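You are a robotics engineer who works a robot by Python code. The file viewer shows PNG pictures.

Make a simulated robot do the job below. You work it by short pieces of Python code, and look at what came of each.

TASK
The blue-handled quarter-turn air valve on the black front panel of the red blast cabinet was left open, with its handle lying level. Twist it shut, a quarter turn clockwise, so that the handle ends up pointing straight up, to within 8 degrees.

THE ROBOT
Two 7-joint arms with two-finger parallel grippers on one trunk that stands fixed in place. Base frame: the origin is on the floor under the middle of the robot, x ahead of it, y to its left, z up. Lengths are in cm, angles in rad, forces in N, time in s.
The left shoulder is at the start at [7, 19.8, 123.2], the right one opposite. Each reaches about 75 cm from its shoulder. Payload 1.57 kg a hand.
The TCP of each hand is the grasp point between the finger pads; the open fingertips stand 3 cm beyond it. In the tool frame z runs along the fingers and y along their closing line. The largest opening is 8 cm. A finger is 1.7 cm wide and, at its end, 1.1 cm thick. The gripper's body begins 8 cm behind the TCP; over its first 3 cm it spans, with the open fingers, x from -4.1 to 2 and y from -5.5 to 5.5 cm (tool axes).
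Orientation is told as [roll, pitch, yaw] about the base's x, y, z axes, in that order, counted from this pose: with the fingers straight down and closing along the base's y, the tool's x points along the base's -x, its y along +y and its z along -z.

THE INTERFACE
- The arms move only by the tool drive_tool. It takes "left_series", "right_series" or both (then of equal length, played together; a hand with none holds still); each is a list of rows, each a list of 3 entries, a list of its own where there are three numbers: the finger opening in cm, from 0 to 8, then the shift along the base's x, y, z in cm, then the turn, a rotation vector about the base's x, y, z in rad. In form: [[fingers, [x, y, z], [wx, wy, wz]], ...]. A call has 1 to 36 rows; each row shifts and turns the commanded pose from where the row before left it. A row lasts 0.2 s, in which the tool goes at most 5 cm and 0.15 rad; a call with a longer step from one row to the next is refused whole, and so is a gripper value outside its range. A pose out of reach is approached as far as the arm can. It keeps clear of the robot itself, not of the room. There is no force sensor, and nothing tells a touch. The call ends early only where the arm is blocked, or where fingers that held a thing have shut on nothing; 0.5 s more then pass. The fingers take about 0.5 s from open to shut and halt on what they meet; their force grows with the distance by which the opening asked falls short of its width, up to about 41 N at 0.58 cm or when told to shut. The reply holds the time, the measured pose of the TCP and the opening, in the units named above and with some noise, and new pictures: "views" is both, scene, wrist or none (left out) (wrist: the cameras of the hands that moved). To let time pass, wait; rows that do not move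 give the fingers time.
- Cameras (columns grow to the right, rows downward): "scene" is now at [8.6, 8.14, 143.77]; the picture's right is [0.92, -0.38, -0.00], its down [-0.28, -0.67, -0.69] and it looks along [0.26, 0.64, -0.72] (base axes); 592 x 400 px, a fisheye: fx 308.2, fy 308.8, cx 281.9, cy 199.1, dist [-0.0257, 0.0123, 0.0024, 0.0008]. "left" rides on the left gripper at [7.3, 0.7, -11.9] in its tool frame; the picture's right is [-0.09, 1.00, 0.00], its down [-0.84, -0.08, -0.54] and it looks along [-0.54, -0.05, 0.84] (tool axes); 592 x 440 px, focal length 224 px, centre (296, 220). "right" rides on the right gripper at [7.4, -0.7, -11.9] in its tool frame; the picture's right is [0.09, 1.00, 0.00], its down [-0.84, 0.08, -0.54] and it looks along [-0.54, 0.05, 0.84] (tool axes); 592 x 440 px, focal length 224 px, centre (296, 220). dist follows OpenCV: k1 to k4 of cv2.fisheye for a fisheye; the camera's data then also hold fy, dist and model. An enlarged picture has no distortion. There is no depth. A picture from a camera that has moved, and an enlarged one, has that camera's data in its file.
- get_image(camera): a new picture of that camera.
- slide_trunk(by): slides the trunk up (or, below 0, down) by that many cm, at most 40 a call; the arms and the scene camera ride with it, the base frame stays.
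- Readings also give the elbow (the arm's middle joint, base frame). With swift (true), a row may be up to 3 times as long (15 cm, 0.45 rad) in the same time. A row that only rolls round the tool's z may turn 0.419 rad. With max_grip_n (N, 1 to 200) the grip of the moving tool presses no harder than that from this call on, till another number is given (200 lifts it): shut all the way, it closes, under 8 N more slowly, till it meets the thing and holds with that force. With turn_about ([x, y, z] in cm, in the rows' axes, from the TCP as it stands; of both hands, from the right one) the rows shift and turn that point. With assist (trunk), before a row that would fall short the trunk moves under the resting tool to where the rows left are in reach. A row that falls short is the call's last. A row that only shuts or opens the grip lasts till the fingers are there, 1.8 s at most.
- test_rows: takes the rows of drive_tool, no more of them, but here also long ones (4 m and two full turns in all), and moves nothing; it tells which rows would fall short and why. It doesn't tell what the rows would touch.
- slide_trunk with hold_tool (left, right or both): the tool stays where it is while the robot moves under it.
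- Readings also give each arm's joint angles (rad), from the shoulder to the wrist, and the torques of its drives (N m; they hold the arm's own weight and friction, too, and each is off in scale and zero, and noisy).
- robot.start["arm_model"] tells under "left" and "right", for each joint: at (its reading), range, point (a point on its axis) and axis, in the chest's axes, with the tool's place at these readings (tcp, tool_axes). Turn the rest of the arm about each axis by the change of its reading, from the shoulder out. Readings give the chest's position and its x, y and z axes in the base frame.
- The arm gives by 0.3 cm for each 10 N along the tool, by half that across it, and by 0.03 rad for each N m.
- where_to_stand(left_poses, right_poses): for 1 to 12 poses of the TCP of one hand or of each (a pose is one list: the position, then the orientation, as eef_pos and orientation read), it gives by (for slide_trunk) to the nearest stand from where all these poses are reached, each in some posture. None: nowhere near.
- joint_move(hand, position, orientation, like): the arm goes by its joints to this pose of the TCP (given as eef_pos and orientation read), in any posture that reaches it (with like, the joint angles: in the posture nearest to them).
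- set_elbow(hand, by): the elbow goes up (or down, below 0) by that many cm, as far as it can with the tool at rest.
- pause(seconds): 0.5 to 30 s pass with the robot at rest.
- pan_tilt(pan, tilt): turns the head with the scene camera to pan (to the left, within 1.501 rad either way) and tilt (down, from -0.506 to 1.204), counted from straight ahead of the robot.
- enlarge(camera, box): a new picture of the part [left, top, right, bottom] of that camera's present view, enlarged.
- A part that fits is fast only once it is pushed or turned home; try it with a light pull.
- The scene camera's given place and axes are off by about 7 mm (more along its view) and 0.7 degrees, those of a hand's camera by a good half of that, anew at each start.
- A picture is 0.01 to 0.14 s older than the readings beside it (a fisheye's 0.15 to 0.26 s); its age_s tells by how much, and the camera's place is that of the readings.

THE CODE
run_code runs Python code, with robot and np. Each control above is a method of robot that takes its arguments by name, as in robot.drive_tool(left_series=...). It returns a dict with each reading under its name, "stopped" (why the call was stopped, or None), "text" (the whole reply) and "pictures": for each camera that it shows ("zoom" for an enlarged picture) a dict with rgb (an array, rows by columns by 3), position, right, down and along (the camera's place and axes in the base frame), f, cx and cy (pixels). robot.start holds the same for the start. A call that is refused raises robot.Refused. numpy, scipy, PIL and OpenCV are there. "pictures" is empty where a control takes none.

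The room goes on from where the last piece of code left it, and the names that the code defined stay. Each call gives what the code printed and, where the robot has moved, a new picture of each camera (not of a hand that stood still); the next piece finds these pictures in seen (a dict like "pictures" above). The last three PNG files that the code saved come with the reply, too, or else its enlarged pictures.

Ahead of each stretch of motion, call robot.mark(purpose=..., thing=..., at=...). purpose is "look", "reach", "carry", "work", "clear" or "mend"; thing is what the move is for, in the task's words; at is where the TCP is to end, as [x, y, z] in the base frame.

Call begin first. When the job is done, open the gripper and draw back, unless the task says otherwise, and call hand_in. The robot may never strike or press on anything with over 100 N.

Request:
begin()

```text
The code runs in /workdir/runs/start0.
clock: 0.0
left_eef_pos: [32.3, 43.35, 120.12]
left_orientation: [-0.003, 0.0, 0.001]
left_finger_gap: 7.99
left_joint angles: [0.668, 1.937, -0.218, 1.96, 2.039, -1.881, 0.3]
left_joint torques: [3.93, 7.43, 5.5, -1.14, -0.77, -0.05, 0.04]
left_elbow: [3.7, 43.59, 131.52]
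right_eef_pos: [44.23, 2.14, 120.3]
right_orientation: [-0.002, 0.002, 0.0]
right_finger_gap: 8.01
right_joint angles: [1.934, 0.229, -1.381, 1.504, 1.918, -1.852, 1.36]
right_joint torques: [12.13, 0.65, 5.89, -1.69, -0.22, -0.07, 0.03]
right_elbow: [30.28, -22.82, 132.58]
trunk travel left (down, up): [-80.6, 13.4]
chest position: [0.27, 0.27, 123.24]
chest axes: [[1.0, -0.0002, -0.0021], [0.0002, 1.0, -0.0015], [0.0021, 0.0015, 1.0]]
head pan, tilt: [1.176, 0.808]
at 0 s; pictures: scene, right, left
```

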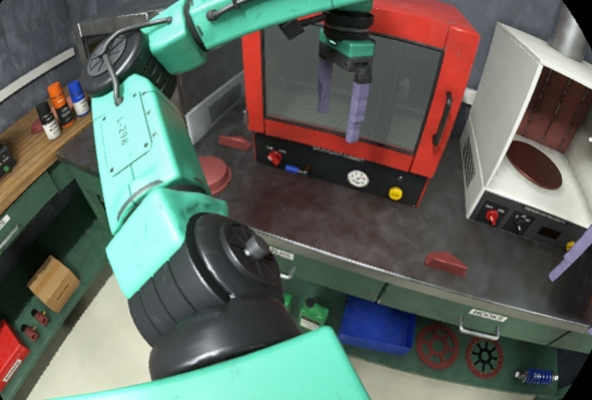

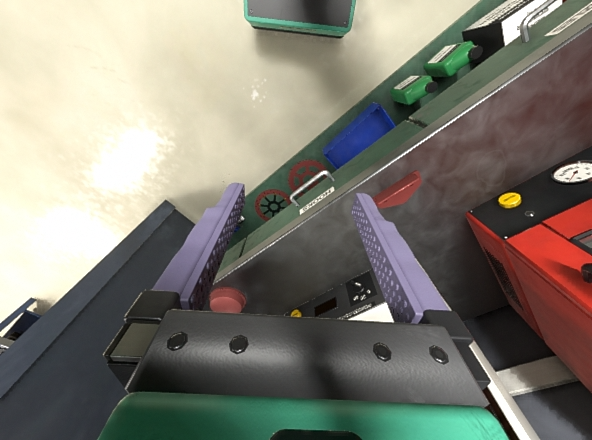

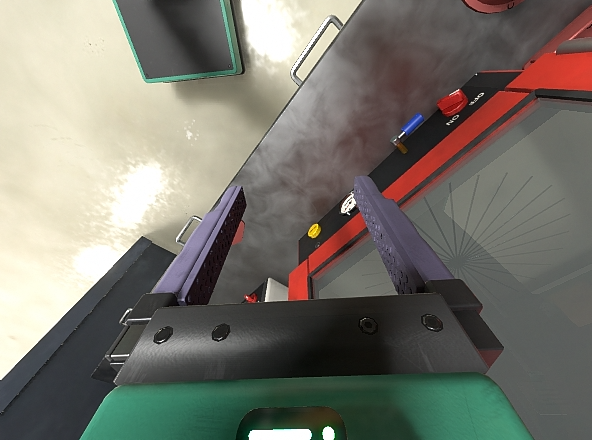

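```python
import json
from PIL import Image
s=robot.start
print(s.keys())
for k,v in s['pictures'].items():
    print(k,{a:b for a,b in v.items() if a!='rgb'})
print(s['arm_model'])
z1=robot.enlarge(camera='scene',box=[250,130,340,200])['pictures']['zoom']
z2=robot.enlarge(camera='left',box=[370,85,470,165])['pictures']['zoom']
z3=robot.enlarge(camera='scene',box=[220,80,460,260])['pictures']['zoom']
for z in (z1,z2,z3): print({a:b for a,b in z.items() if a!='rgb'}, z['rgb'].shape)
```

```text
dict_keys(['stopped', 'text', 'clock', 'left_eef_pos', 'left_orientation', 'left_finger_gap', 'left_joint angles', 'left_joint torques', 'left_elbow', 'right_eef_pos', 'right_orientation', 'right_finger_gap', 'right_joint angles', 'right_joint torques', 'right_elbow', 'trunk travel left (down, up)', 'chest position', 'chest axes', 'head pan, tilt', 'pictures', 'arm_model'])
scene {'position': array([  8.6 ,   8.14, 143.77]), 'right': array([ 0.9233, -0.384 , -0.0014]), 'down': array([-0.2791, -0.6687, -0.6892]), 'along': array([ 0.2637,  0.6367, -0.7246]), 'f': 308.2, 'cx': 281.9, 'cy': 199.1, 'fy': 308.8, 'dist': array([-0.0257,  0.0123,  0.0024,  0.0008]), 'model': 'fisheye', 'age_s': 0.153}
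right {'position': array([ 37.03,   1.42, 132.1 ]), 'right': array([-0.0915,  0.9958, -0.0016]), 'down': array([0.8377, 0.0778, 0.5405]), 'along': array([ 0.5384,  0.0481, -0.8413]), 'f': 224.2, 'cx': 296.0, 'cy': 220.0, 'age_s': 0.116}
left {'position': array([ 25.12,  44.21, 132.23]), 'right': array([ 0.0917,  0.9958, -0.0011]), 'down': array([ 0.8369, -0.0765,  0.5419]), 'along': array([ 0.5395, -0.0506, -0.8405]), 'f': 224.2, 'cx': 296.0, 'cy': 220.0, 'age_s': 0.105}
{'left': {'at': [0.66846, 1.93697, -0.21834, 1.95931, 2.03767, -1.88146, 0.30037], 'range': [[-1.15192, 2.96706], [-0.40143, 2.56563], [-2.56563, 2.56563], [0.03491, 2.51327], [-2.86234, 2.86234], [-2.00713, 2.00713], [-3.00197, 3.00197]], 'point': [[6.74, 13.17, 0.06], [6.74, 19.66, 0.07], [5.08, 26.65, 2.19], [3.66, 43.19, 8.36], [12.32, 43.09, 12.37], [31.63, 43.1, 18.36], [31.65, 43.11, 12.86]], 'axis': [[0.0, -1.0, -0.0015], [0.7835, -0.0009, 0.6214], [0.2224, -0.9333, -0.2819], [0.3967, 0.3507, -0.8483], [-0.9085, 0.2824, -0.3081], [-0.296, -0.9552, -0.0028], [-0.0033, -0.0019, 1.0]], 'slides': [False, False, False, False, False, False, False], 'tcp': [31.7, 43.14, -2.64], 'tool_axes': [[-1.0, 0.0001, -0.0033], [0.0001, 1.0, 0.0019], [0.0033, 0.0019, -1.0]]}, 'right': {'at': [1.93295, 0.22934, -1.38073, 1.50465, 1.91742, -1.85197, 1.35926], 'range': [[-1.15192, 2.96706], [-0.40143, 2.56563], [-2.56563, 2.56563], [0.03491, 2.51327], [-2.86234, 2.86234], [-2.00713, 2.00713], [-3.00197, 3.00197]], 'point': [[6.74, -13.53, 0.02], [6.74, -20.02, 0.02], [13.56, -21.72, 2.61], [29.87, -23.05, 9.39], [34.2, -15.29, 12.86], [43.72, 1.7, 18.3], [43.73, 1.71, 12.8]], 'axis': [[0.0, -1.0, -0.0015], [0.3563, 0.0014, -0.9344], [0.9099, -0.2278, 0.3466], [-0.39, -0.1853, 0.902], [0.2011, 0.9387, 0.2798], [0.9776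, -0.2103, 0.0028], [0.0033, 0.0018, -1.0]], 'slides': [False, False, False, False, False, False, False], 'tcp': [43.78, 1.74, -2.7], 'tool_axes': [[-1.0, 0.0004, -0.0033], [0.0004, 1.0, 0.0018], [0.0033, 0.0018, -1.0]]}}
{'position': array([  8.6 ,   8.14, 143.77]), 'right': array([ 0.9233, -0.384 , -0.0014]), 'down': array([-0.2791, -0.6687, -0.6892]), 'along': array([ 0.2637,  0.6367, -0.7246]), 'f': 1971.8, 'cx': 208.6, 'cy': 520.5, 'age_s': 0.153} (592, 592, 3)
{'position': array([ 25.12,  44.21, 132.23]), 'right': array([ 0.0917,  0.9958, -0.0011]), 'down': array([ 0.8369, -0.0765,  0.5419]), 'along': array([ 0.5395, -0.0506, -0.8405]), 'f': 1232.9, 'cx': -386.0, 'cy': 742.5, 'age_s': 0.105} (440, 592, 3)
{'position': array([  8.6 ,   8.14, 143.77]), 'right': array([ 0.9233, -0.384 , -0.0014]), 'down': array([-0.2791, -0.6687, -0.6892]), 'along': array([ 0.2637,  0.6367, -0.7246]), 'f': 644.8, 'cx': 138.9, 'cy': 373.3, 'age_s': 0.153} (592, 592, 3)
at 0 s; pictures: 002_zoom.png, 003_zoom.png, 004_zoom.png
```

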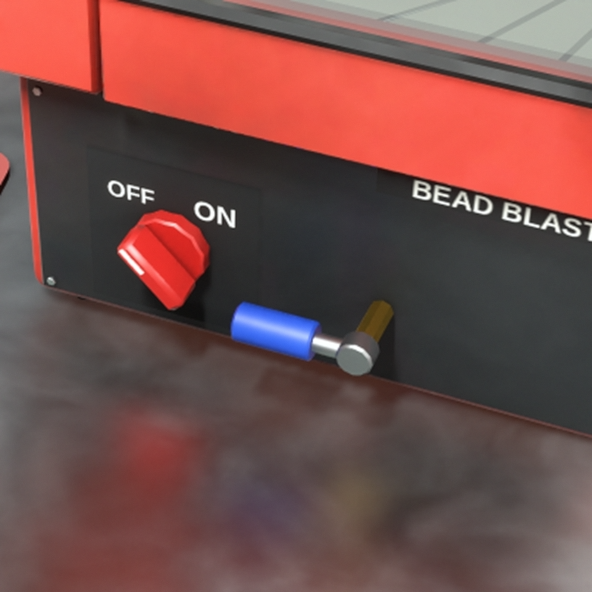

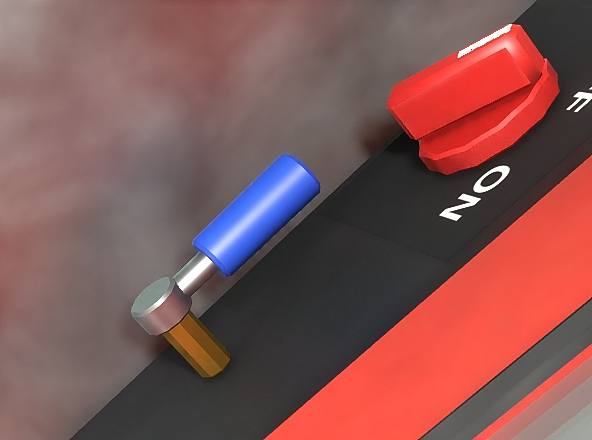

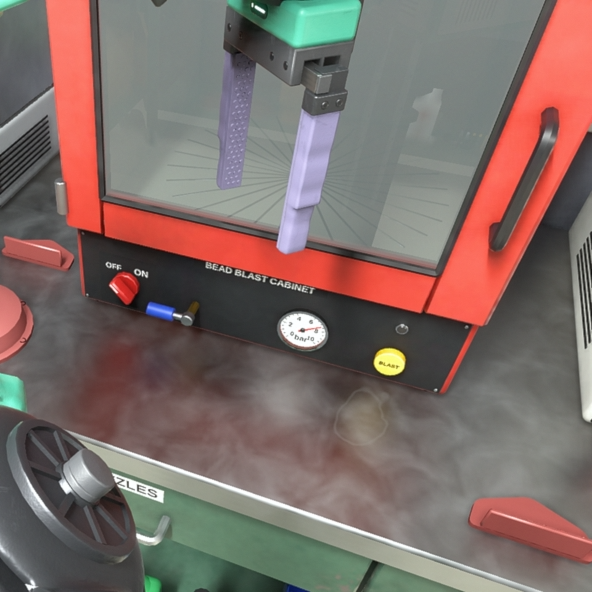

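```python
def ray(p,u,v):
    d=p['along']+p['right']*(u-p['cx'])/p['f']+p['down']*(v-p['cy'])/p.get('fy',p['f'])
    return np.array(p['position'],float),d/np.linalg.norm(d)
def tri(*rs):
    A=np.zeros((3,3));b=np.zeros(3)
    for o,d in rs:
        M=np.eye(3)-np.outer(d,d);A+=M;b+=M@o
    x=np.linalg.solve(A,b)
    return x,[round(float(np.linalg.norm(np.cross(x-o,d))),2) for o,d in rs]
def proj(p,X):
    d=np.array(X)-p['position'];z=d@p['along']
    return np.array([p['cx']+p['f']*(d@p['right'])/z,p['cy']+p['f']*(d@p['down'])/z])
np.set_printoptions(precision=3,suppress=True)
for n,a,b in [('hub',(354,359),(153,298)),('stembase',(382,309),(214,363)),('tip',(238,319),(302,172)),('bluebase',(314,340),(211,257)),('ON',(214,215),(474,194)),('white',(131,262),(486,41))]:
    print(n,*tri(ray(z1,*a),ray(z2,*b)))
z4=robot.enlarge(camera='scene',box=[340,155,430,225])['pictures']['zoom']
z5=robot.enlarge(camera='left',box=[280,180,380,270])['pictures']['zoom']
z6=robot.enlarge(camera='right',box=[460,140,592,250])['pictures']['zoom']
```

```text
hub [36.358 60.504 91.073] [0.22, 0.22]
stembase [38.677 62.787 91.122] [0.25, 0.25]
tip [32.957 64.381 91.264] [0.23, 0.23]
bluebase [35.261 62.07  91.197] [0.27, 0.27]
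ON [33.56  68.315 93.579] [0.21, 0.21]
white [29.778 68.216 92.401] [0.26, 0.26]
at 0 s; pictures: 005_zoom.png, 006_zoom.png, 007_zoom.png
```

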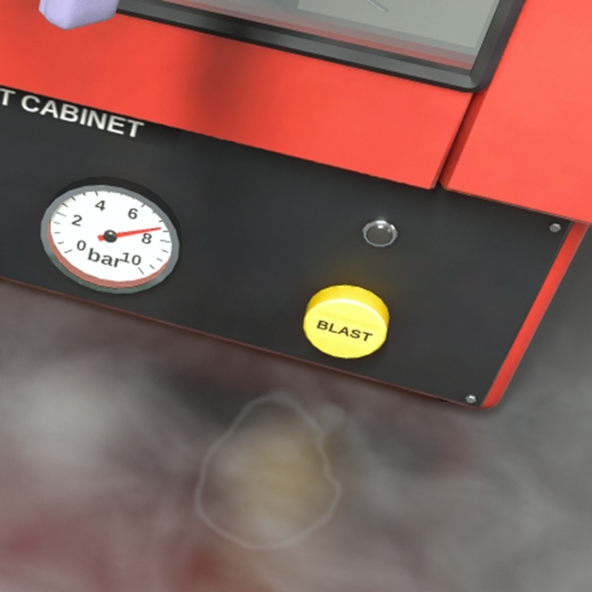

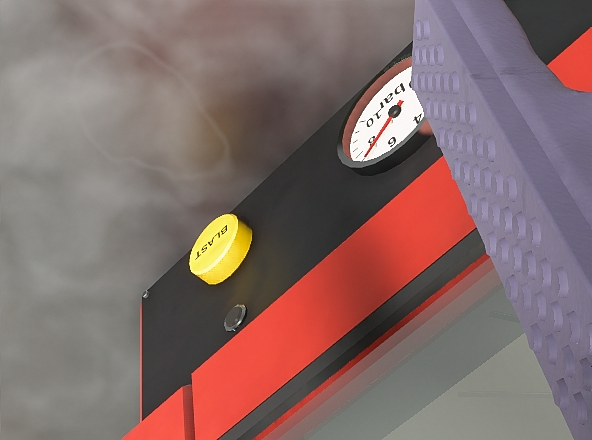

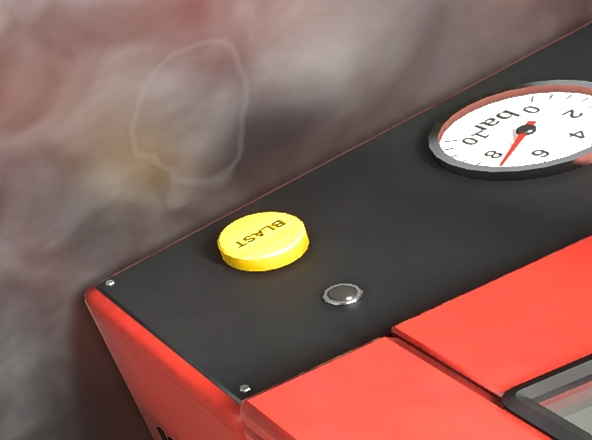

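```python
for n,a,b,c in [('gauge',(110,236),(394,111),(526,130)),('blast',(344,330),(211,243),(261,234)),('lamp',(380,233),(234,317),(342,293)),('screwBR',(471,399),(146,294),(110,283)),('screwTR',(555,228),None,(245,388)),('doorcorner',(434,188),(192,373),(392,328))]:
    rs=[ray(z4,*a)]+([ray(z5,*b)] if b else [])+[ray(z6,*c)]
    print(n,*tri(*rs), tri(*rs[:2])[0], tri(*rs[-2:])[0])
z7=robot.enlarge(camera='left',box=[430,40,560,140])['pictures']['zoom']
z8=robot.enlarge(camera='scene',box=[180,100,480,380])['pictures']['zoom']
z9=robot.enlarge(camera='left',box=[220,0,480,200])['pictures']['zoom']
```

```text
gauge [47.142 52.523 93.182] [0.69, 0.33, 0.41] [48.314 53.232 91.35 ] [46.981 52.802 93.435]
blast [53.67 44.83 92.19] [0.78, 0.35, 0.49] [55.127 45.21  90.319] [53.463 45.177 92.472]
lamp [54.37  45.486 96.676] [0.72, 0.35, 0.43] [55.802 45.887 95.073] [54.161 45.824 96.867]
screwBR [58.502 41.514 89.327] [0.87, 0.38, 0.55] [60.225 41.762 87.277] [58.257 41.91  89.629]
screwTR [ 57.07   39.7   100.574] [0.28, 0.28] [ 57.07   39.7   100.574] [ 57.07   39.7   100.574]
doorcorner [ 53.818  43.584 100.679] [0.73, 0.38, 0.44] [55.198 43.898 99.243] [ 53.586  43.953 100.817]
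at 0 s; pictures: 008_zoom.png, 009_zoom.png, 010_zoom.png
```

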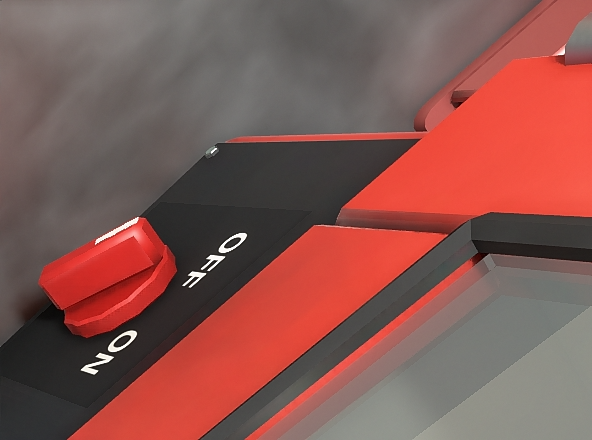

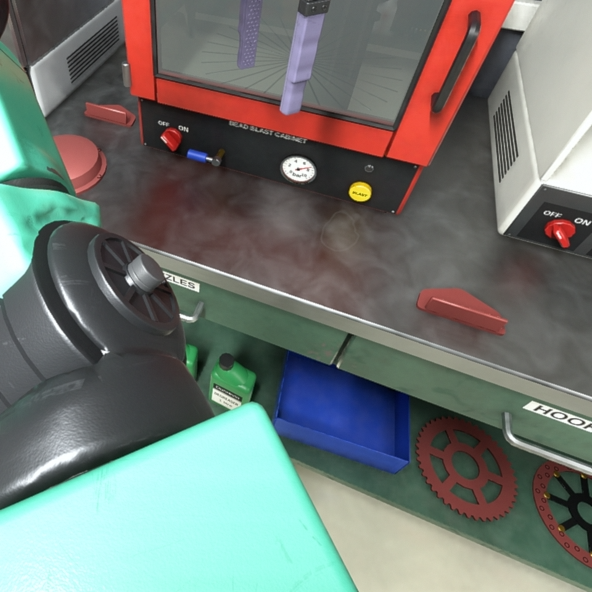

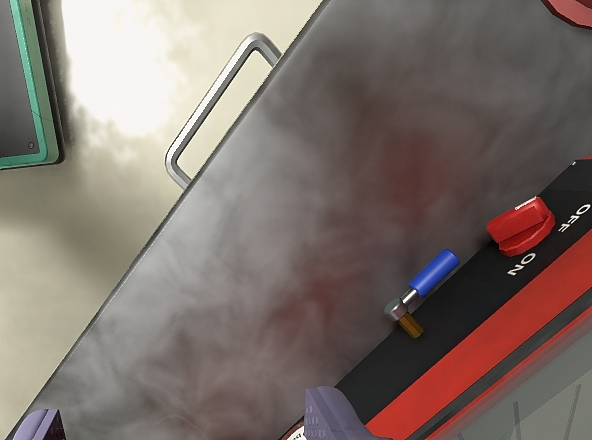

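```python
from scipy.spatial.transform import Rotation as Rot
from scipy.optimize import least_squares
zf=robot.enlarge(camera='scene',box=[300,70,390,160])['pictures']['zoom']
zr=robot.enlarge(camera='scene',box=[520,220,592,300])['pictures']['zoom']
zg=robot.enlarge(camera='scene',box=[260,0,420,150])['pictures']['zoom']
for dy in (-4,-5.1,4,5.1):
    for dx in (-.85,.85):
        print(dx,dy,proj(zf,np.array(s['left_eef_pos'])+[dx,dy,-3]), proj(zr,np.array(s['right_eef_pos'])+[dx,dy,-3]))
```

```text
-0.85 -4 [254.48  472.053] [520.89  594.114]
0.85 -4 [310.586 457.394] [551.026 565.812]
-0.85 -5.1 [276.435 495.326] [580.516 640.5  ]
0.85 -5.1 [333.196 480.206] [610.393 610.329]
-0.85 4 [113.196 322.296] [180.032 328.946]
0.85 4 [164.919 310.431] [210.143 310.199]
-0.85 5.1 [ 95.977 304.044] [142.94 300.09]
0.85 5.1 [147.145 292.499] [172.892 282.267]
at 0 s; pictures: 011_zoom.png, 012_zoom.png, 013_zoom.png
```

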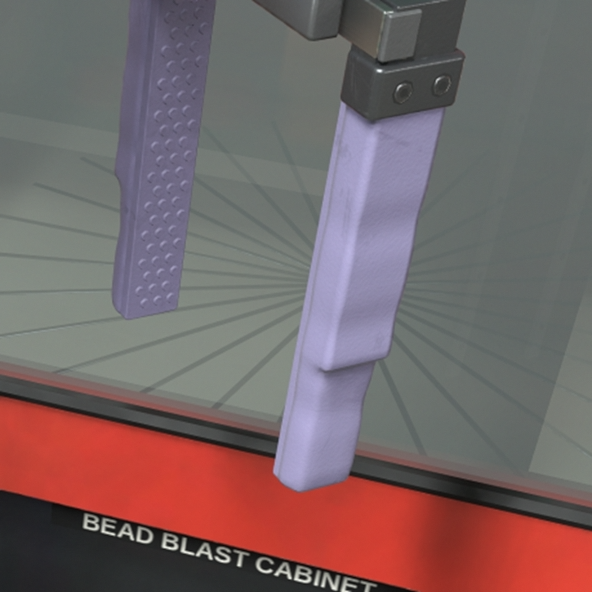

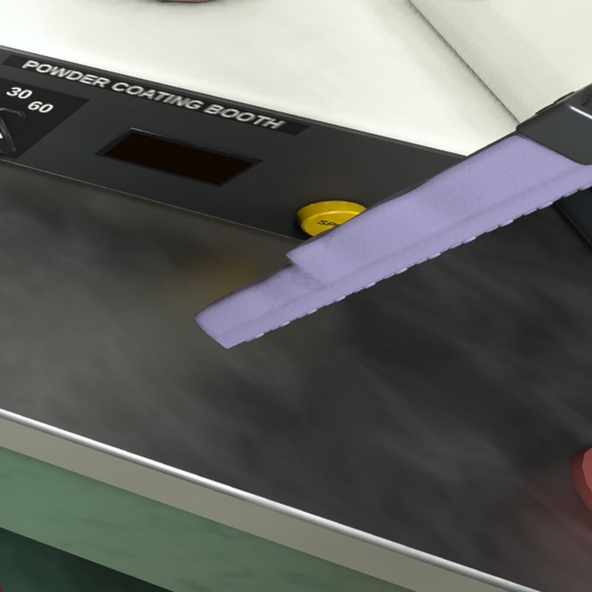

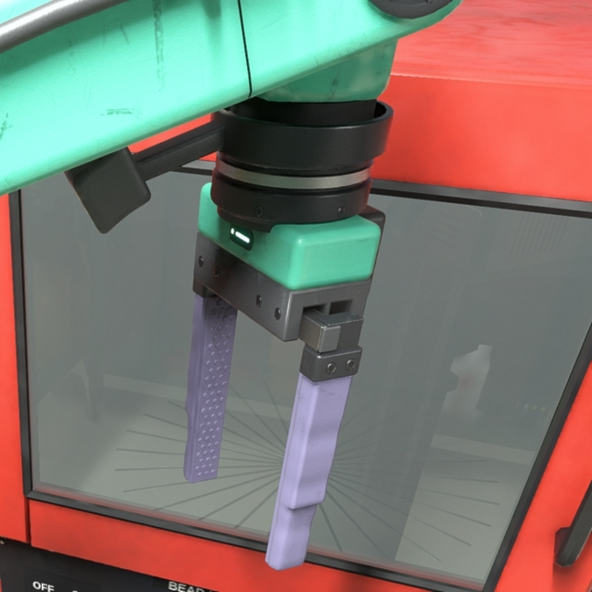

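```python
obs={
'hub':[('s',z1,(354,359)),('l',z2,(153,298))],
'stembase':[('s',z1,(382,309)),('l',z2,(214,363))],
'tip':[('s',z1,(238,319)),('l',z2,(302,172))],
'bluebase':[('s',z1,(314,340)),('l',z2,(211,257))],
'ON':[('s',z1,(214,215)),('l',z2,(474,194))],
'white':[('s',z1,(131,262)),('l',z2,(486,41))],
'screwBL':[('s',z1,(51,281)),('l',z7,(212,151))],
'doorL':[('s',z1,(104,100)),('l',z7,(317,225))],
'gauge':[('s',z4,(110,236)),('l',z5,(394,111)),('r',z6,(526,130))],
'blast':[('s',z4,(344,330)),('l',z5,(211,243)),('r',z6,(261,234))],
'lamp':[('s',z4,(380,233)),('l',z5,(234,317)),('r',z6,(342,293))],
'screwBR':[('s',z4,(471,399)),('l',z5,(146,294)),('r',z6,(110,283))],
'screwTR':[('s',z4,(555,228)),('r',z6,(245,388))],
'doorR':[('s',z4,(434,188)),('l',z5,(192,373)),('r',z6,(392,328))],
}
Lp=np.array(s['left_eef_pos']);Rp=np.array(s['right_eef_pos'])
known=[(zf,Lp+[-.85,-4,-3],(274,473)),(zf,Lp+[-.85,4,-3],(126,320)),(zf,Lp+[.85,4,-3],(177,309)),(zr,Rp+[-.85,4,-3],(227,349))]
def adj(p,e):
    B=np.array([p['right'],p['down'],p['along']]).T
    B2=B@Rot.from_rotvec(e[3:]).as_matrix()
    q=dict(p);q['position']=p['position']+B@e[:3];q['right'],q['down'],q['along']=B2.T
    return q
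def solve():
    names=list(obs)
    x0=np.concatenate([np.zeros(18)]+[tri(*[ray(p,*uv) for c,p,uv in obs[n]])[0] for n in names])
    def unpack(x):
        return {'s':x[:6],'l':x[6:12],'r':x[12:18]},{n:x[18+3*i:21+3*i] for i,n in enumerate(names)}
    def res(x):
        E,P=unpack(x);r=[]
        r+=list(E['s']/[.4,.4,.7,.008,.008,.008]);r+=list(E['l']/[.25,.25,.35,.005,.005,.005]);r+=list(E['r']/[.25,.25,.35,.005,.005,.005])
        for n in names:
            for c,p,uv in obs[n]:
                sg=0.0012*(2.5 if n in('stembase','tip','bluebase') else 1)
                r+=list((proj(adj(p,E[c]),P[n])-uv)/p['f']/sg)
        for p,X,uv in known: r+=list((proj(adj(p,E['s']),X)-uv)/p['f']/0.004)
        r+=[(P['screwBL'][2]-P['screwBR'][2])/.05,(P['doorL'][2]-P['doorR'][2])/.08]
        r+=list((P['screwTR']-P['screwBR'])[:2]/.05)
        return np.array(r)
    o=least_squares(res,x0);E,P=unpack(o.x)
    C=np.linalg.inv(o.jac.T@o.jac);sd=np.sqrt(np.diag(C))
    print('cost',o.cost,E)
    for i,n in enumerate(names):print(n,P[n],sd[18+3*i:21+3*i])
    return E,P
E,P=solve()
L=P['screwBL']-P['screwBR'];L[2]=0;L/=np.linalg.norm(L);N=np.array([L[1],-L[0],0]);U=np.array([0,0,1.])
print(L,N,np.degrees(np.arctan2(N[1],N[0])))
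for n in P: d=P[n]-P['hub'];print(n,np.array([d@L,d@N,d@U]))
```

```text
cost 5.9899861853085685 {'s': array([-0.047,  0.088,  0.96 ,  0.007, -0.004, -0.004]), 'l': array([-0.091,  0.003,  0.053,  0.002, -0.003, -0.002]), 'r': array([-0.184, -0.047,  0.152,  0.   , -0.004, -0.001])}
hub [35.697 59.763 92.442] [0.23  0.41  0.457]
stembase [37.876 61.919 92.583] [0.328 0.528 0.717]
tip [32.435 63.572 92.53 ] [0.26  0.546 0.705]
bluebase [34.622 61.31  92.527] [0.281 0.507 0.69 ]
ON [33.03  67.366 94.777] [0.223 0.505 0.474]
white [29.371 67.395 93.499] [0.205 0.501 0.471]
screwBL [27.545 72.671 89.171] [0.209 0.546 0.455]
doorL [ 28.974  68.674 100.446] [0.193 0.466 0.338]
gauge [47.149 52.669 92.896] [0.283 0.343 0.41 ]
blast [53.632 44.952 92.   ] [0.321 0.293 0.416]
lamp [54.348 45.618 96.434] [0.318 0.288 0.373]
screwBR [58.437 41.634 89.174] [0.36  0.28  0.453]
screwTR [58.439 41.628 98.708] [0.356 0.282 0.369]
doorR [ 53.773  43.726 100.447] [0.303 0.264 0.332]
[-0.705  0.709  0.   ] [0.709 0.705 0.   ] 44.8666305974383
hub [0. 0. 0.]
stembase [-0.009  3.065  0.141]
tip [5.001 0.375 0.088]
bluebase [1.855 0.329 0.085]
ON [7.271 3.473 2.335]
white [9.872 0.901 1.057]
screwBL [14.9    3.328 -3.271]
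doorL [11.059  1.521  8.004]
gauge [-13.107   3.112   0.454]
blast [-23.15    2.263  -0.442]
lamp [-23.182   3.239   3.992]
screwBR [-28.891   3.328  -3.268]
screwTR [-28.896   3.325   6.266]
doorR [-24.118   1.498   8.005]
at 0 s; pictures: none, as the robot has not moved
```

```python
H=P['hub'].copy()
def onplane(p,uv,X0,n):
    o,d=ray(p,*uv);return o+d*((X0-o)@n)/(d@n)
def loc(X): d=np.array(X)-H;return np.array([d@L,d@N,d@U])
cb=onplane(adj(z4,E['s']),(484,409),P['screwBR'],N);print('cab bottom',cb,loc(cb))
zb=cb[2]
for uv in [(328,0),(180,200),(30,410)]: print('edge',loc(onplane(adj(z9,E['l']),uv,np.array([0,0,zb]),U)))
for uv in [(105,165),(75,192),(418,305),(507,330),(134,122)]: print('things',loc(onplane(adj(z8,E['s']),uv,np.array([0,0,zb]),U)))
print('TCP',loc(Lp),'shoulder',loc([7,19.8,123.2]))
R0=np.array([[-1,0,0],[0,1,0],[0,0,-1.]]).T
def ori2R(o): return Rot.from_euler('xyz',o).as_matrix()@R0
def R2ori(R): return Rot.from_matrix(R@R0.T).as_euler('xyz')
def rv(v): return Rot.from_rotvec(v).as_matrix()
def grasp(tilt,lean,sign=1,r=3.5,back=1.8):
    # tool z along N, x along sign*L
    x=sign*L;R=np.array([x,np.cross(N,x),N]).T
    R=rv(L*np.radians(tilt))@rv(-U*np.radians(lean))@R
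    G=H+0.4*N+r*L
    return G-back*R[:,2],R
def turned(p,R,a):
    Q=rv(N*np.radians(a));return H+Q@(p-H),Q@R
def mkrows(p0,Ra,poses):
    rows=[]
    for g,p,R in poses:
        rows.append([float(g),[float(v) for v in p-p0],[float(v) for v in Rot.from_matrix(R@Ra.T).as_rotvec()]]);p0,Ra=p,R
    return rows
Rs=ori2R(s['left_orientation'])
for sign in (1,-1):
  for tilt,lean in [(25,0),(25,10),(25,-5)]:
    p,R=grasp(tilt,lean,sign)
    poses=[(4,p-8*R[:,2],R),(4,p,R)]+[(4,*turned(p,R,a)) for a in range(10,91,10)]
    pe,Re=poses[-1][1:];poses.append((4,pe-8*Re[:,2],Re))
    print(sign,tilt,lean,p,R[:,2],loc(pe),Re[:,2]);print(robot.test_rows(left_series=mkrows(Lp,Rs,poses))['text'])
```

```text
cab bottom [58.89  41.179 88.755] [-29.533   3.328  -3.687]
edge [  9.353 -17.034  -3.687]
edge [ -5.252 -17.161  -3.687]
edge [-27.78  -16.963  -3.687]
things [19.099 -4.253 -3.687]
things [ 20.372 -12.119  -3.687]
things [-33.677 -12.707  -3.687]
things [-44.451 -12.154  -3.687]
things [20.118  9.047 -3.687]
TCP [ -9.236 -13.987  27.678] shoulder [ -8.079 -48.531  30.758]
1 25 0 [32.356 61.375 93.203] [ 0.642  0.639 -0.423] [-0.761 -1.231  3.5  ] [0.344 0.939 0.   ]
left hand would fall short: row 1 (row 1: joint 4 at its end (1 is at the shoulder); short by 15.2 cm and 0.75 rad; another posture of the arm reaches the last pose; with assist the robot looks for a place from which the rows are in reach)
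1 25 10 [32.153 61.614 93.191] [ 0.755  0.507 -0.416] [-0.749 -1.207  3.813] [ 0.339  0.925 -0.174]
left hand would fall short: row 1 (row 1: joint 4 at its end (1 is at the shoulder); short by 15.7 cm and 0.785 rad; another posture of the arm reaches the last pose; with assist the robot looks for a place from which the rows are in reach)
1 25 -5 [32.471 61.268 93.2  ] [ 0.578  0.699 -0.421] [-0.758 -1.225  3.343] [0.343 0.935 0.087]
left hand would fall short: row 1 (row 1: joint 4 at its end (1 is at the shoulder); short by 14.6 cm and 0.716 rad; another posture of the arm reaches the last pose; with assist the robot looks for a place from which the rows are in reach)
-1 25 0 [32.356 61.375 93.203] [ 0.642  0.639 -0.423] [-0.761 -1.231  3.5  ] [0.344 0.939 0.   ]
left hand would fall short: row 1, 2, 3, 4, 5, 6, 7, 8, 9, 10, 11, 12 (row 1: joint 2 at its end (1 is at the shoulder); short by 11.1 cm and 1.012 rad; another posture of the arm reaches the last pose; with assist the robot looks for a place from which the rows are in reach)
-1 25 10 [32.153 61.614 93.191] [ 0.755  0.507 -0.416] [-0.749 -1.207  3.813] [ 0.339  0.925 -0.174]
left hand would fall short: row 5, 6, 7, 8, 9, 10, 11, 12 (row 5: joint 5 at its end (1 is at the shoulder); short by 0.7 cm and 0.192 rad; another posture of the arm reaches the last pose; with assist the robot looks for a place from which the rows are in reach)
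-1 25 -5 [32.471 61.268 93.2  ] [ 0.578  0.699 -0.421] [-0.758 -1.225  3.343] [0.343 0.935 0.087]
left hand would fall short: row 1, 2, 3, 4, 5, 6, 7, 8, 9, 10, 11, 12 (row 1: joint 2, 7 at its end (1 is at the shoulder); short by 2.6 cm and 0.244 rad; another posture of the arm reaches the last pose; with assist the robot looks for a place from which the rows are in reach)
at 0 s; pictures: scene
```

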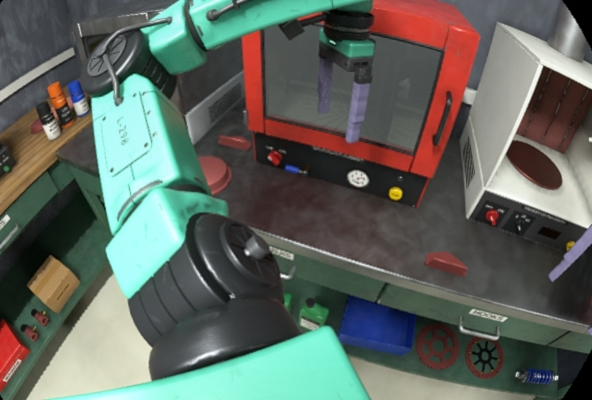

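```python
am=s['arm_model']['left'];q_at=np.array(am['at']);rng=np.array(am['range'])
Cp=np.array(s['chest position']);CR=np.array(s['chest axes']).T
def fk(q):
    R=np.eye(3);t=np.zeros(3);pts=[]
    for i in range(7):
        a=np.array(am['axis'][i]);a/=np.linalg.norm(a);p=np.array(am['point'][i])
        pts.append(Cp+CR@(R@p+t))
        Q=rv(a*(q[i]-q_at[i]));t=t+R@(p-Q@p);R=R@Q
    return Cp+CR@(R@np.array(am['tcp'])+t),CR@R@np.array(am['tool_axes']).T,np.array(pts)
print(fk(q_at)[0])
for q4 in (1.5,1.96,2.2,2.3,2.4,2.51):
    q=q_at.copy();q[3]=q4;pts=fk(q)[2];print(q4,np.linalg.norm(pts[5]-pts[1]))
def ik(p,R,q0):
    def r(q):
        a,B,_=fk(q)
        return np.concatenate([a-p,30*Rot.from_matrix(B@R.T).as_rotvec(),0.5*(q-q0),0.1*((q-rng.mean(1))/(rng[:,1]-rng[:,0])*2)**3])
    o=least_squares(r,np.clip(q0,rng[:,0]+.02,rng[:,1]-.02),bounds=(rng[:,0],rng[:,1]));return o.x,np.linalg.norm(o.fun[:6])
pg,Rg=grasp(25,10)
pre=pg-6*Rg[:,2]
def wayin(n=18,mid=(1.0,-7.5,15),pw=1.5):
    M=H+mid[0]*L+mid[1]*N+mid[2]*U
    w=Rot.from_matrix(Rg@Rs.T).as_rotvec();out=[]
    for i in range(1,n+1):
        t=i/n;u=0.5*t+0.5*(3*t*t-2*t**3)
        p=(1-u)**2*Lp+2*u*(1-u)*M+u*u*pre
        out.append((8-(8-3.6)*u,p,rv(w*u**pw)@Rs))
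    return out
W=wayin()
rest=[(3.6,pg-3*Rg[:,2],Rg),(3.6,pg,Rg)]+[(3.6,*turned(pg,Rg,a)) for a in range(10,91,10)]
pe,Re=rest[-1][1:];rest.append((4,pe-7*Re[:,2]+2*U,Re))
q=q_at.copy()
for g,p,R in W+rest:
    q,e=ik(p,R,q);pts=fk(q)[2]
    print(np.round(loc(p),1),np.round(q,2),round(e,2),'wr',np.round(loc(pts[5]),1),'el',np.round(loc(pts[3]),1))
rows=mkrows(Lp,Rs,W+rest)
print([round(np.linalg.norm(r[2]),3) for r in rows])
print(robot.test_rows(left_series=rows)['text'])
```

```text
[ 31.973  43.4   120.469]
1.5 46.5200563210906
1.96 38.761492740345496
2.2 33.89940700091544
2.3 31.733435427055127
2.4 29.49440084629002
2.51 26.95561938216413
[ -8.6 -13.6  26.9] [ 0.68  1.95 -0.28  1.96  2.02 -1.83  0.27] 0.0 wr [ -8.6 -13.7  47.9] el [ 11.  -34.3  39.2]
[ -7.8 -13.1  25.8] [ 0.71  1.99 -0.37  1.98  2.   -1.78  0.22] 0.0 wr [ -7.9 -13.5  46.8] el [ 11.4 -34.9  39.5]
[ -6.9 -12.5  24.6] [ 0.75  2.03 -0.46  2.01  1.98 -1.71  0.17] 0.0 wr [ -7.1 -13.5  45.6] el [ 11.7 -35.7  39.8]
[ -5.9 -11.9  23.3] [ 0.78  2.07 -0.55  2.04  1.94 -1.62  0.11] 0.0 wr [ -6.2 -13.6  44.2] el [ 12.1 -36.6  40.2]
[ -4.8 -11.3  21.8] [ 0.8   2.12 -0.65  2.08  1.89 -1.53  0.06] 0.0 wr [ -5.4 -13.9  42.6] el [ 12.5 -37.6  40.4]
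[ -3.7 -10.6  20.2] [ 0.83  2.17 -0.75  2.13  1.82 -1.42  0.01] 0.0 wr [ -4.5 -14.5  40.9] el [ 12.9 -38.6  40.7]
[ -2.7 -10.   18.6] [ 0.85  2.21 -0.86  2.19  1.73 -1.29 -0.03] 0.0 wr [ -3.5 -15.2  38.9] el [ 13.3 -39.7  41. ]
[-1.6 -9.4 16.9] [ 0.87  2.26 -0.97  2.25  1.62 -1.16 -0.05] 0.01 wr [ -2.6 -16.2  36.8] el [ 13.6 -40.8  41.2]
[-0.6 -8.9 15.2] [ 0.88  2.31 -1.1   2.31  1.47 -1.01 -0.05] 0.01 wr [ -1.5 -17.3  34.5] el [ 13.8 -41.8  41.4]
[ 0.4 -8.4 13.5] [ 0.89  2.34 -1.25  2.35  1.26 -0.86 -0.02] 0.01 wr [ -0.5 -18.5  32. ] el [ 14.1 -42.6  41.3]
[ 1.2 -8.  11.9] [ 0.93  2.36 -1.42  2.36  0.99 -0.74  0.04] 0.01 wr [  0.7 -19.7  29.3] el [ 14.6 -43.4  40.5]
[ 2.  -7.6 10.3] [ 1.03  2.35 -1.63  2.35  0.69 -0.65  0.11] 0.01 wr [  1.9 -20.9  26.5] el [ 15.5 -44.1  38.7]
[ 2.7 -7.3  8.8] [ 1.18  2.36 -1.85  2.3   0.39 -0.57  0.16] 0.01 wr [  3.1 -22.1  23.7] el [ 16.3 -45.2  36.2]
[ 3.3 -7.1  7.4] [ 1.35  2.38 -2.05  2.23  0.12 -0.5   0.19] 0.01 wr [  4.3 -23.   20.9] el [ 17.  -46.5  33.1]
[ 3.8 -6.9  6.1] [ 1.54  2.43 -2.22  2.14 -0.1  -0.42  0.18] 0.01 wr [  5.5 -23.9  18.3] el [ 17.1 -48.1  29.7]
[ 4.3 -6.7  5. ] [ 1.72  2.5  -2.34  2.05 -0.28 -0.32  0.14] 0.01 wr [  6.7 -24.5  15.8] el [ 16.6 -49.8  26.1]
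[ 4.6 -6.6  4. ] [ 1.84  2.57 -2.39  1.94 -0.54 -0.2   0.24] 0.04 wr [  7.7 -25.   13.7] el [ 15.9 -50.9  23.5]
[ 4.9 -6.6  3.2] [ 1.88  2.57 -2.33  1.8  -1.24 -0.06  0.91] 0.42 wr [  8.1 -25.2  12.2] el [ 15.8 -50.6  23. ]
[ 4.3 -3.9  2. ] [ 2.05  2.53 -2.38  1.68 -1.27 -0.    0.87] 0.02 wr [  8.  -22.6  10.8] el [ 14.8 -48.9  20.2]
[ 3.8 -1.2  0.7] [ 2.18  2.47 -2.44  1.55 -1.28  0.02  0.85] 0.01 wr [  7.5 -20.    9.5] el [ 13.8 -46.4  18.5]
[ 3.6 -1.2  1.4] [ 1.85  2.23 -2.48  1.66 -0.91 -0.31  0.67] 0.04 wr [  5.7 -20.   10.6] el [ 15.8 -42.8  25. ]
[ 3.3 -1.2  2. ] [ 1.65  2.11 -2.43  1.75 -0.68 -0.5   0.45] 0.02 wr [  3.8 -20.   11.5] el [ 15.7 -40.5  27.8]
[ 2.9 -1.2  2.6] [ 1.54  2.04 -2.37  1.82 -0.53 -0.67  0.23] 0.01 wr [  1.7 -20.   11.9] el [ 15.2 -38.9  29.2]
[ 2.4 -1.2  3. ] [ 1.47  1.97 -2.34  1.87 -0.42 -0.83  0.04] 0.01 wr [ -0.4 -20.   12.1] el [ 14.6 -37.4  29.7]
[ 1.9 -1.2  3.4] [ 1.43  1.9  -2.32  1.9  -0.35 -0.98 -0.12] 0.01 wr [ -2.5 -20.   11.8] el [ 13.8 -35.9  29.9]
[ 1.3 -1.2  3.7] [ 1.4   1.83 -2.31  1.91 -0.29 -1.12 -0.26] 0.0 wr [ -4.5 -20.   11.2] el [ 12.7 -34.3  29.7]
[ 0.6 -1.2  3.8] [ 1.37  1.74 -2.31  1.9  -0.25 -1.26 -0.39] 0.0 wr [ -6.4 -20.   10.3] el [ 11.5 -32.6  29.4]
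[-0.1 -1.2  3.9] [ 1.33  1.65 -2.31  1.87 -0.22 -1.39 -0.5 ] 0.0 wr [ -8. -20.   9.] el [ 10. -31.  29.]
[-0.7 -1.2  3.8] [ 1.3   1.55 -2.32  1.82 -0.19 -1.5  -0.6 ] 0.0 wr [ -9.5 -20.    7.5] el [  8.4 -29.5  28.4]
[-3.7 -7.5  7. ] [ 1.29  1.63 -2.3   2.13 -0.24 -1.73 -0.69] 0.01 wr [-12.4 -26.2  10.7] el [  9.8 -30.8  28.9]
[np.float64(0.008), np.float64(0.02), np.float64(0.032), np.float64(0.044), np.float64(0.057), np.float64(0.069), np.float64(0.081), np.float64(0.092), np.float64(0.101), np.float64(0.108), np.float64(0.113), np.float64(0.116), np.float64(0.116), np.float64(0.112), np.float64(0.106), np.float64(0.097), np.float64(0.084), np.float64(0.068), np.float64(0.0), np.float64(0.0), np.float64(0.175), np.float64(0.175), np.float64(0.175), np.float64(0.175), np.float64(0.175), np.float64(0.175), np.float64(0.175), np.float64(0.175), np.float64(0.175), np.float64(0.0)]
every row is in reach
at 0 s; pictures: scene
```

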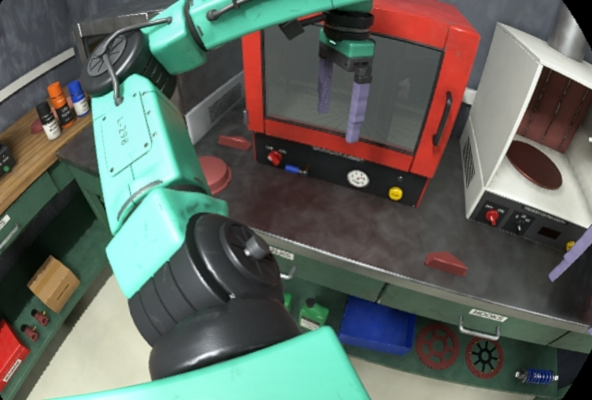

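```python
pg,Rg=grasp(24,7)
pre=pg-5.5*Rg[:,2]
W=wayin(n=17)
rest=[(3.6,pg,Rg)]+[(3.6,*turned(pg,Rg,a)) for a in range(10,91,10)]
t=robot.test_rows(left_series=mkrows(Lp,Rs,W+rest))['text'];print(t)
if 'every row' in t:
    robot.mark(purpose='reach',thing='blue handle of the air valve',at=[float(v) for v in pg])
    r=robot.drive_tool(left_series=mkrows(Lp,Rs,W),views='both');print(r['text'])
    cur_p,cur_R=W[-1][1:]
    print(cur_p,R2ori(cur_R))
```

```text
every row is in reach
clock: 4.0
left_eef_pos: [27.97, 58.71, 95.67]
left_orientation: [1.154, -0.05, -0.902]
left_finger_gap: 3.59
left_joint angles: [1.881, 2.557, -2.393, 1.833, -1.073, -0.178, 0.724]
left_joint torques: [-3.35, -3.32, 5.64, 3.2, 0.29, -0.65, 0.02]
left_elbow: [-11.01, 35.32, 115.08]
right_eef_pos: [44.2, 2.11, 120.33]
right_orientation: [-0.002, 0.002, 0.0]
right_finger_gap: 8.01
right_joint angles: [1.932, 0.227, -1.381, 1.499, 1.918, -1.854, 1.356]
right_joint torques: [11.3, 0.28, 5.66, -1.44, -0.26, -0.02, 0.07]
right_elbow: [30.27, -22.8, 132.57]
left joints allow a turn about the tool's z of: [4.538, -2.443]
trunk travel left (down, up): [-80.6, 13.4]
chest position: [0.11, 0.14, 123.24]
chest axes: [[1.0, -0.0001, -0.0014], [0.0001, 1.0, -0.0014], [0.0014, 0.0014, 1.0]]
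head pan, tilt: [1.176, 0.808]
[28.193 58.487 95.389] [ 1.155 -0.05  -0.899]
at 4 s; pictures: scene, left
```

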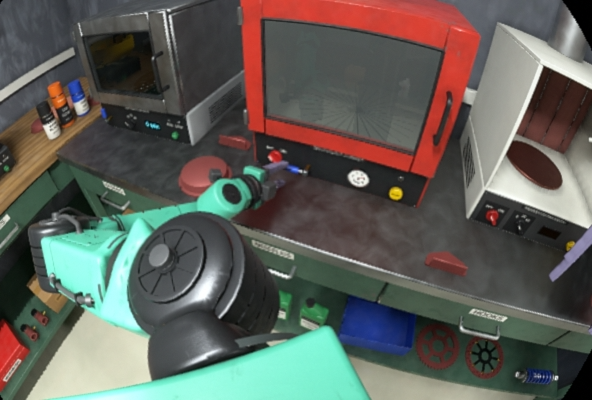

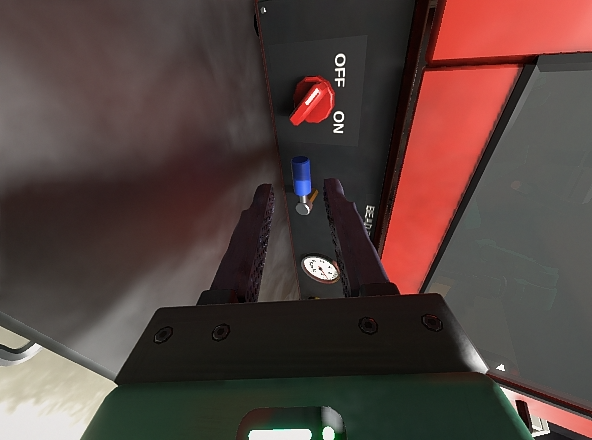

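```python
a1=robot.enlarge(camera='left',box=[245,140,355,225])['pictures']['zoom']
a2=robot.enlarge(camera='left',box=[220,0,460,150])['pictures']['zoom']
a3=robot.enlarge(camera='scene',box=[240,135,330,215])['pictures']['zoom']
for n in P: print(n,proj(adj(a1,E['l']),P[n]),proj(adj(a2,E['l']),P[n]),proj(adj(a3,E['s']),P[n]))
full1=seen['left']
print(proj(adj(full1,E['l']),P['gauge']))
print({a:b for a,b in a1.items() if a!='rgb'})
```

```text
hub [280.291 355.278] [189.878 514.673] [422.869 292.944]
stembase [344.654 271.039] [220.545 474.535] [449.725 242.872]
tip [266.811 101.745] [183.455 393.871] [306.41  252.758]
bluebase [282.503 264.479] [190.932 471.41 ] [380.923 273.87 ]
ON [454.526 -97.253] [272.897 299.054] [283.656 148.496]
white [ 311.557 -237.822] [204.776 232.076] [198.313 195.375]
screwBL [  61.899 -683.757] [85.82 19.6 ] [117.721 213.668]
doorL [ 888.875 -374.868] [479.852 166.778] [171.052  32.489]
gauge [381.325 666.344] [238.018 662.887] [780.15  322.825]
blast [357.7   867.124] [226.762 758.554] [1044.701  427.97 ]
lamp [496.325 886.453] [292.813 767.764] [1084.89   320.615]
screwBR [304.814 895.401] [201.562 772.027] [1187.319  505.947]
screwTR [556.08  988.511] [321.284 816.392] [1281.857  313.002]
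doorR [608.399 996.568] [346.213 820.231] [1143.45   270.029]
[316.485 268.736]
{'position': array([ 15.14,  58.09, 100.66]), 'right': array([0.345, 0.213, 0.914]), 'down': array([ 0.099, -0.977,  0.19 ]), 'along': array([ 0.933,  0.025, -0.358]), 'f': 1160.4, 'cx': 275.3, 'cy': 414.1, 'age_s': 0.105}
at 4 s; pictures: 026_zoom.png, 027_zoom.png, 028_zoom.png
```

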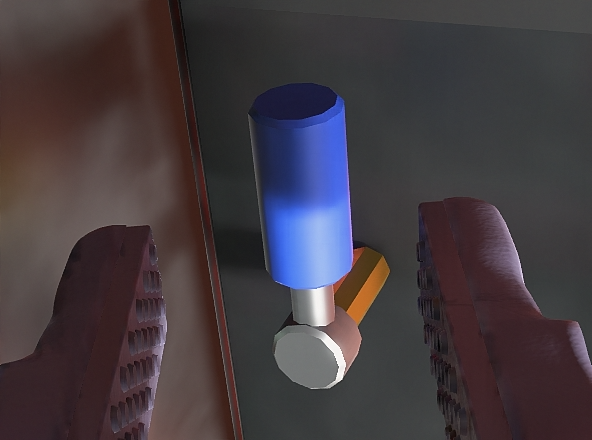

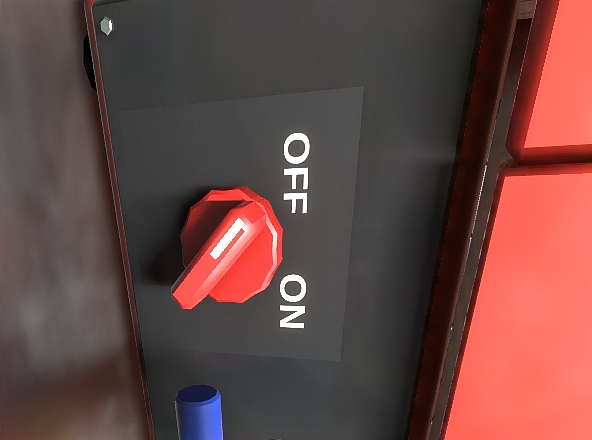

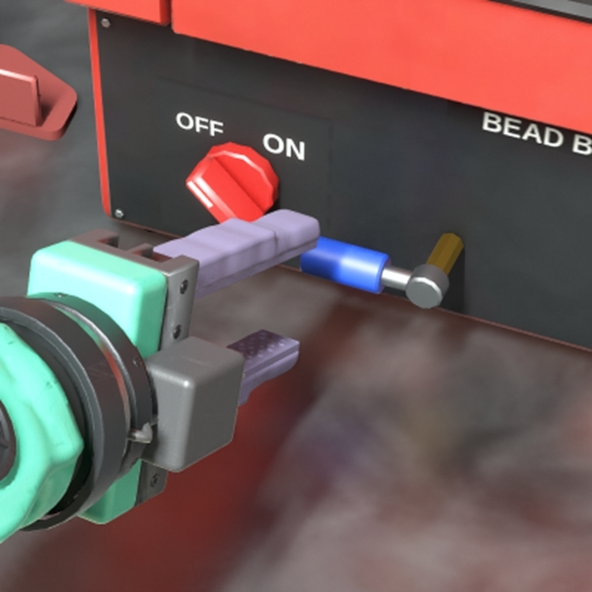

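```python
obs['hub']+=[('l',a1,(309,356))]
obs['tip']+=[('l',a1,(294,102))]
obs['stembase']+=[('l',a1,(367,268))]
obs['ON']+=[('l',a2,(292,302))]
obs['white']+=[('l',a2,(228,238))]
obs['screwBL']+=[('l',a2,(107,25))]
obs['doorL']+=[('l',a2,(503,170))]
obs['gauge']+=[('l',full1,(321,269))]
Eold,Pold=E,P
E,P=solve()
H=P['hub'].copy()
L=P['screwBL']-P['screwBR'];L[2]=0;L/=np.linalg.norm(L);N=np.array([L[1],-L[0],0])
print(L,N,np.degrees(np.arctan2(N[1],N[0])))
for n in P: print(n,loc(P[n]),[np.round(proj(adj(p,E[c]),P[n])-uv,1) for c,p,uv in obs[n]])
pm=np.array(r['left_eef_pos']);Rm=ori2R(r['left_orientation'])
for y in (-1.8,1.8):
    for x in (-.85,.85):
        X=pm+Rm@[x,y,3];print(x,y,proj(a1,X),proj(adj(a1,E['l']),X),proj(adj(a3,E['s']),X))
print(tri(ray(z2,153,298),ray(a1,309,356)))
print('handle dia',95/a1['f']*((P['tip']-a1['position'])@a1['along']))
```

```text
cost 11.652193031590917 {'s': array([-0.135,  0.28 ,  1.044,  0.013, -0.   , -0.005]), 'l': array([-0.287,  0.297, -0.046,  0.003, -0.001, -0.   ]), 'r': array([-0.159,  0.014,  0.016, -0.   , -0.002,  0.001])}
hub [35.792 59.571 92.889] [0.137 0.087 0.106]
stembase [38.005 61.794 92.923] [0.178 0.109 0.132]
tip [32.568 63.404 92.856] [0.17  0.115 0.127]
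bluebase [34.708 61.087 93.043] [0.224 0.31  0.56 ]
ON [33.114 67.081 95.357] [0.142 0.1   0.098]
white [29.48  67.06  94.107] [0.145 0.108 0.101]
screwBL [27.68  72.389 89.699] [0.154 0.136 0.103]
doorL [ 29.091  68.432 100.917] [0.141 0.098 0.098]
gauge [47.121 52.487 93.47 ] [0.127 0.072 0.106]
blast [53.558 44.825 92.535] [0.14  0.093 0.12 ]
lamp [54.267 45.477 96.939] [0.135 0.092 0.108]
screwBR [58.343 41.54  89.706] [0.144 0.09  0.108]
screwTR [58.347 41.529 99.166] [0.142 0.097 0.113]
doorR [ 53.695  43.591 100.916] [0.13  0.087 0.096]
[-0.705  0.709  0.   ] [0.709 0.705 0.   ] 44.825987451447304
hub [0. 0. 0.] [array([0.6, 0.9]), array([-0.1, -0.2]), array([ 0.2, -0.1])]
stembase [0.016 3.136 0.034] [array([-0.7,  1.9]), array([0.6, 0.4]), array([0.1, 0.2])]
tip [ 4.991  0.415 -0.032] [array([0.5, 2.5]), array([-0.9, -0.1]), array([ 0.6, -0.6])]
bluebase [1.839 0.3   0.154] [array([-1.3, -0. ]), array([-0.1,  0.3])]
ON [7.215 3.395 2.468] [array([ 1.7, -0.8]), array([ 0.9, -0.5]), array([-0.2,  0.2])]
white [9.761 0.802 1.219] [array([ 0.1, -0.9]), array([-1.,  0.]), array([ 0.1, -0.2])]
screwBL [14.809  3.283 -3.19 ] [array([-0.9, -0.1]), array([-0.9,  0.2]), array([ 0.2, -0.2])]
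doorL [11.008  1.494  8.028] [array([-0.4, -1.3]), array([ 1.2, -0.6]), array([-0.3,  0.4])]
gauge [-13.011   3.042   0.581] [array([ 1.2, -0.4]), array([0.5, 0.2]), array([ 0.2, -0.1]), array([-0.1,  0.1])]
blast [-22.983   2.206  -0.353] [array([ 0.8, -1. ]), array([-0. , -0.5]), array([-0.1, -0. ])]
lamp [-23.021   3.168   4.05 ] [array([0.5, 0.9]), array([ 0. , -0.5]), array([0.2, 0.4])]
screwBR [-28.686   3.283  -3.183] [array([-0.3, -0.7]), array([-0.2, -0.3]), array([-0.4,  0.2])]
screwTR [-28.697   3.279   6.278] [array([-0.7, -0.9]), array([-0.1, -0.1])]
doorR [-23.955   1.433   8.028] [array([-1.6,  0.9]), array([0. , 1.3]), array([-0.1, -0.4])]
-0.85 -1.8 [156.774 341.08 ] [178.28  324.117] [291.741 338.286]
0.85 -1.8 [138.513 233.29 ] [161.311 215.561] [252.376 325.047]
-0.85 1.8 [405.052 320.826] [426.044 303.802] [307.782 247.163]
0.85 1.8 [401.07  210.634] [423.223 192.821] [267.523 234.464]
(array([35.589, 59.789, 93.214]), [0.05, 0.05])
handle dia 1.5714071231168383
at 4 s; pictures: none, as the robot has not moved
```

```python
known2=[('l',a1,pm+Rm@[.85,-1.85,3],(150,226),.003),('l',a1,pm+Rm@[.85,1.85,3],(420,203),.003),
('s',a3,pm+Rm@[-.85,-1.8,3],(299,342),.0015),('s',a3,pm+Rm@[.85,-1.8,3],(262,330),.0015),('s',a3,pm+Rm@[-.85,1.8,3],(317,246),.0015)]
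def solve2():
    names=list(obs)
    x0=np.concatenate([np.zeros(24)]+[P[n] for n in names])
    def unpack(x):
        return {'s':x[:6],'l':x[6:12],'r':x[12:18],'l0':x[18:24]},{n:x[24+3*i:27+3*i] for i,n in enumerate(names)}
    def res(x):
        E,P=unpack(x);r=[]
        r+=list(E['s']/[.4,.4,.7,.008,.008,.008]);r+=list(E['l']/[.25,.25,.35,.005,.005,.005]);r+=list(E['r']/[.35,.35,.4,.006,.006,.006]);r+=list(E['l0']/[.2,.2,.2,.003,.003,.003])
        for n in names:
            for c,p,uv in obs[n]:
                sg=0.0012*(2.5 if n in('stembase','tip','bluebase') else 1)
                e=E[c]+(E['l0'] if c=='l' and p['position'][2]>125 else 0)
                r+=list((proj(adj(p,e),P[n])-uv)/p['f']/sg)
        for p,X,uv in known: r+=list((proj(adj(p,E['s']),X)-uv)/p['f']/0.006)
        for c,p,X,uv,sg in known2: r+=list((proj(adj(p,E[c]),X)-uv)/p['f']/sg)
        r+=[(P['screwBL'][2]-P['screwBR'][2])/.05,(P['doorL'][2]-P['doorR'][2])/.08]
        r+=list((P['screwTR']-P['screwBR'])[:2]/.05)
        return np.array(r)
    o=least_squares(res,x0);E,Q=unpack(o.x);print(o.cost,E);return E,Q
E,P=solve2()
H=P['hub'].copy()
L=P['screwBL']-P['screwBR'];L[2]=0;L/=np.linalg.norm(L);N=np.array([L[1],-L[0],0])
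print(H,L,N,np.degrees(np.arctan2(N[1],N[0])))
for n in P: print(n,loc(P[n]))
for c,p,X,uv,sg in known2: print(proj(adj(p,E[c]),X)-uv)
for i in range(3):
    g=robot.get_image(camera='left');print(g.get('left_eef_pos'),g['pictures']['left']['position'])
print(cur_p,pm)
pg,Rg=grasp(24,7,r=3.5,back=1.9)
for gap in (3.6,3,1.5):
  print(gap,[np.round(loc(pg+Rg@[x,y,3]),2) for x in(-.85,.85) for y in (gap/2+1.1,-gap/2-1.1)])
```

```text
11.712501435656096 {'s': array([-0.143,  0.223,  0.845,  0.013, -0.004, -0.005]), 'l': array([-0.142,  0.146, -0.293, -0.   , -0.005, -0.   ]), 'r': array([-0.101, -0.045, -0.095,  0.   ,  0.   , -0.001]), 'l0': array([ 0.041, -0.09 , -0.099,  0.001,  0.   , -0.001])}
[35.506 59.65  93.049] [-0.705  0.709  0.   ] [0.709 0.705 0.   ] 44.84449047741335
hub [0. 0. 0.]
stembase [0.009 3.125 0.029]
tip [ 4.984  0.406 -0.016]
bluebase [1.829 0.281 0.162]
ON [7.194 3.367 2.475]
white [9.737 0.776 1.248]
screwBL [14.741  3.234 -3.126]
doorL [10.977  1.472  8.01 ]
gauge [-13.027   3.037   0.554]
blast [-23.008   2.192  -0.352]
lamp [-23.044   3.169   4.035]
screwBR [-28.708   3.234  -3.128]
screwTR [-28.723   3.233   6.29 ]
doorR [-23.982   1.447   8.001]
[3.018 0.193]
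[-1.879  0.117]
[-0.01  -1.437]
[-2.271 -2.65 ]
[-2.004  3.719]
None [ 15.14  58.09 100.66]
None [ 15.14  58.09 100.66]
None [ 15.14  58.09 100.66]
[28.193 58.487 95.389] [27.97 58.71 95.67]
3.6 [array([2.52, 2.48, 2.25]), array([ 2.52,  0.12, -3.05]), array([4.21, 2.67, 2.16]), array([ 4.21,  0.31, -3.14])]
3 [array([2.52, 2.36, 1.97]), array([ 2.52,  0.25, -2.78]), array([4.21, 2.55, 1.89]), array([ 4.21,  0.43, -2.86])]
1.5 [array([2.52, 2.06, 1.29]), array([ 2.52,  0.55, -2.09]), array([4.21, 2.24, 1.2 ]), array([ 4.21,  0.74, -2.18])]
at 4 s; pictures: none, as the robot has not moved
```

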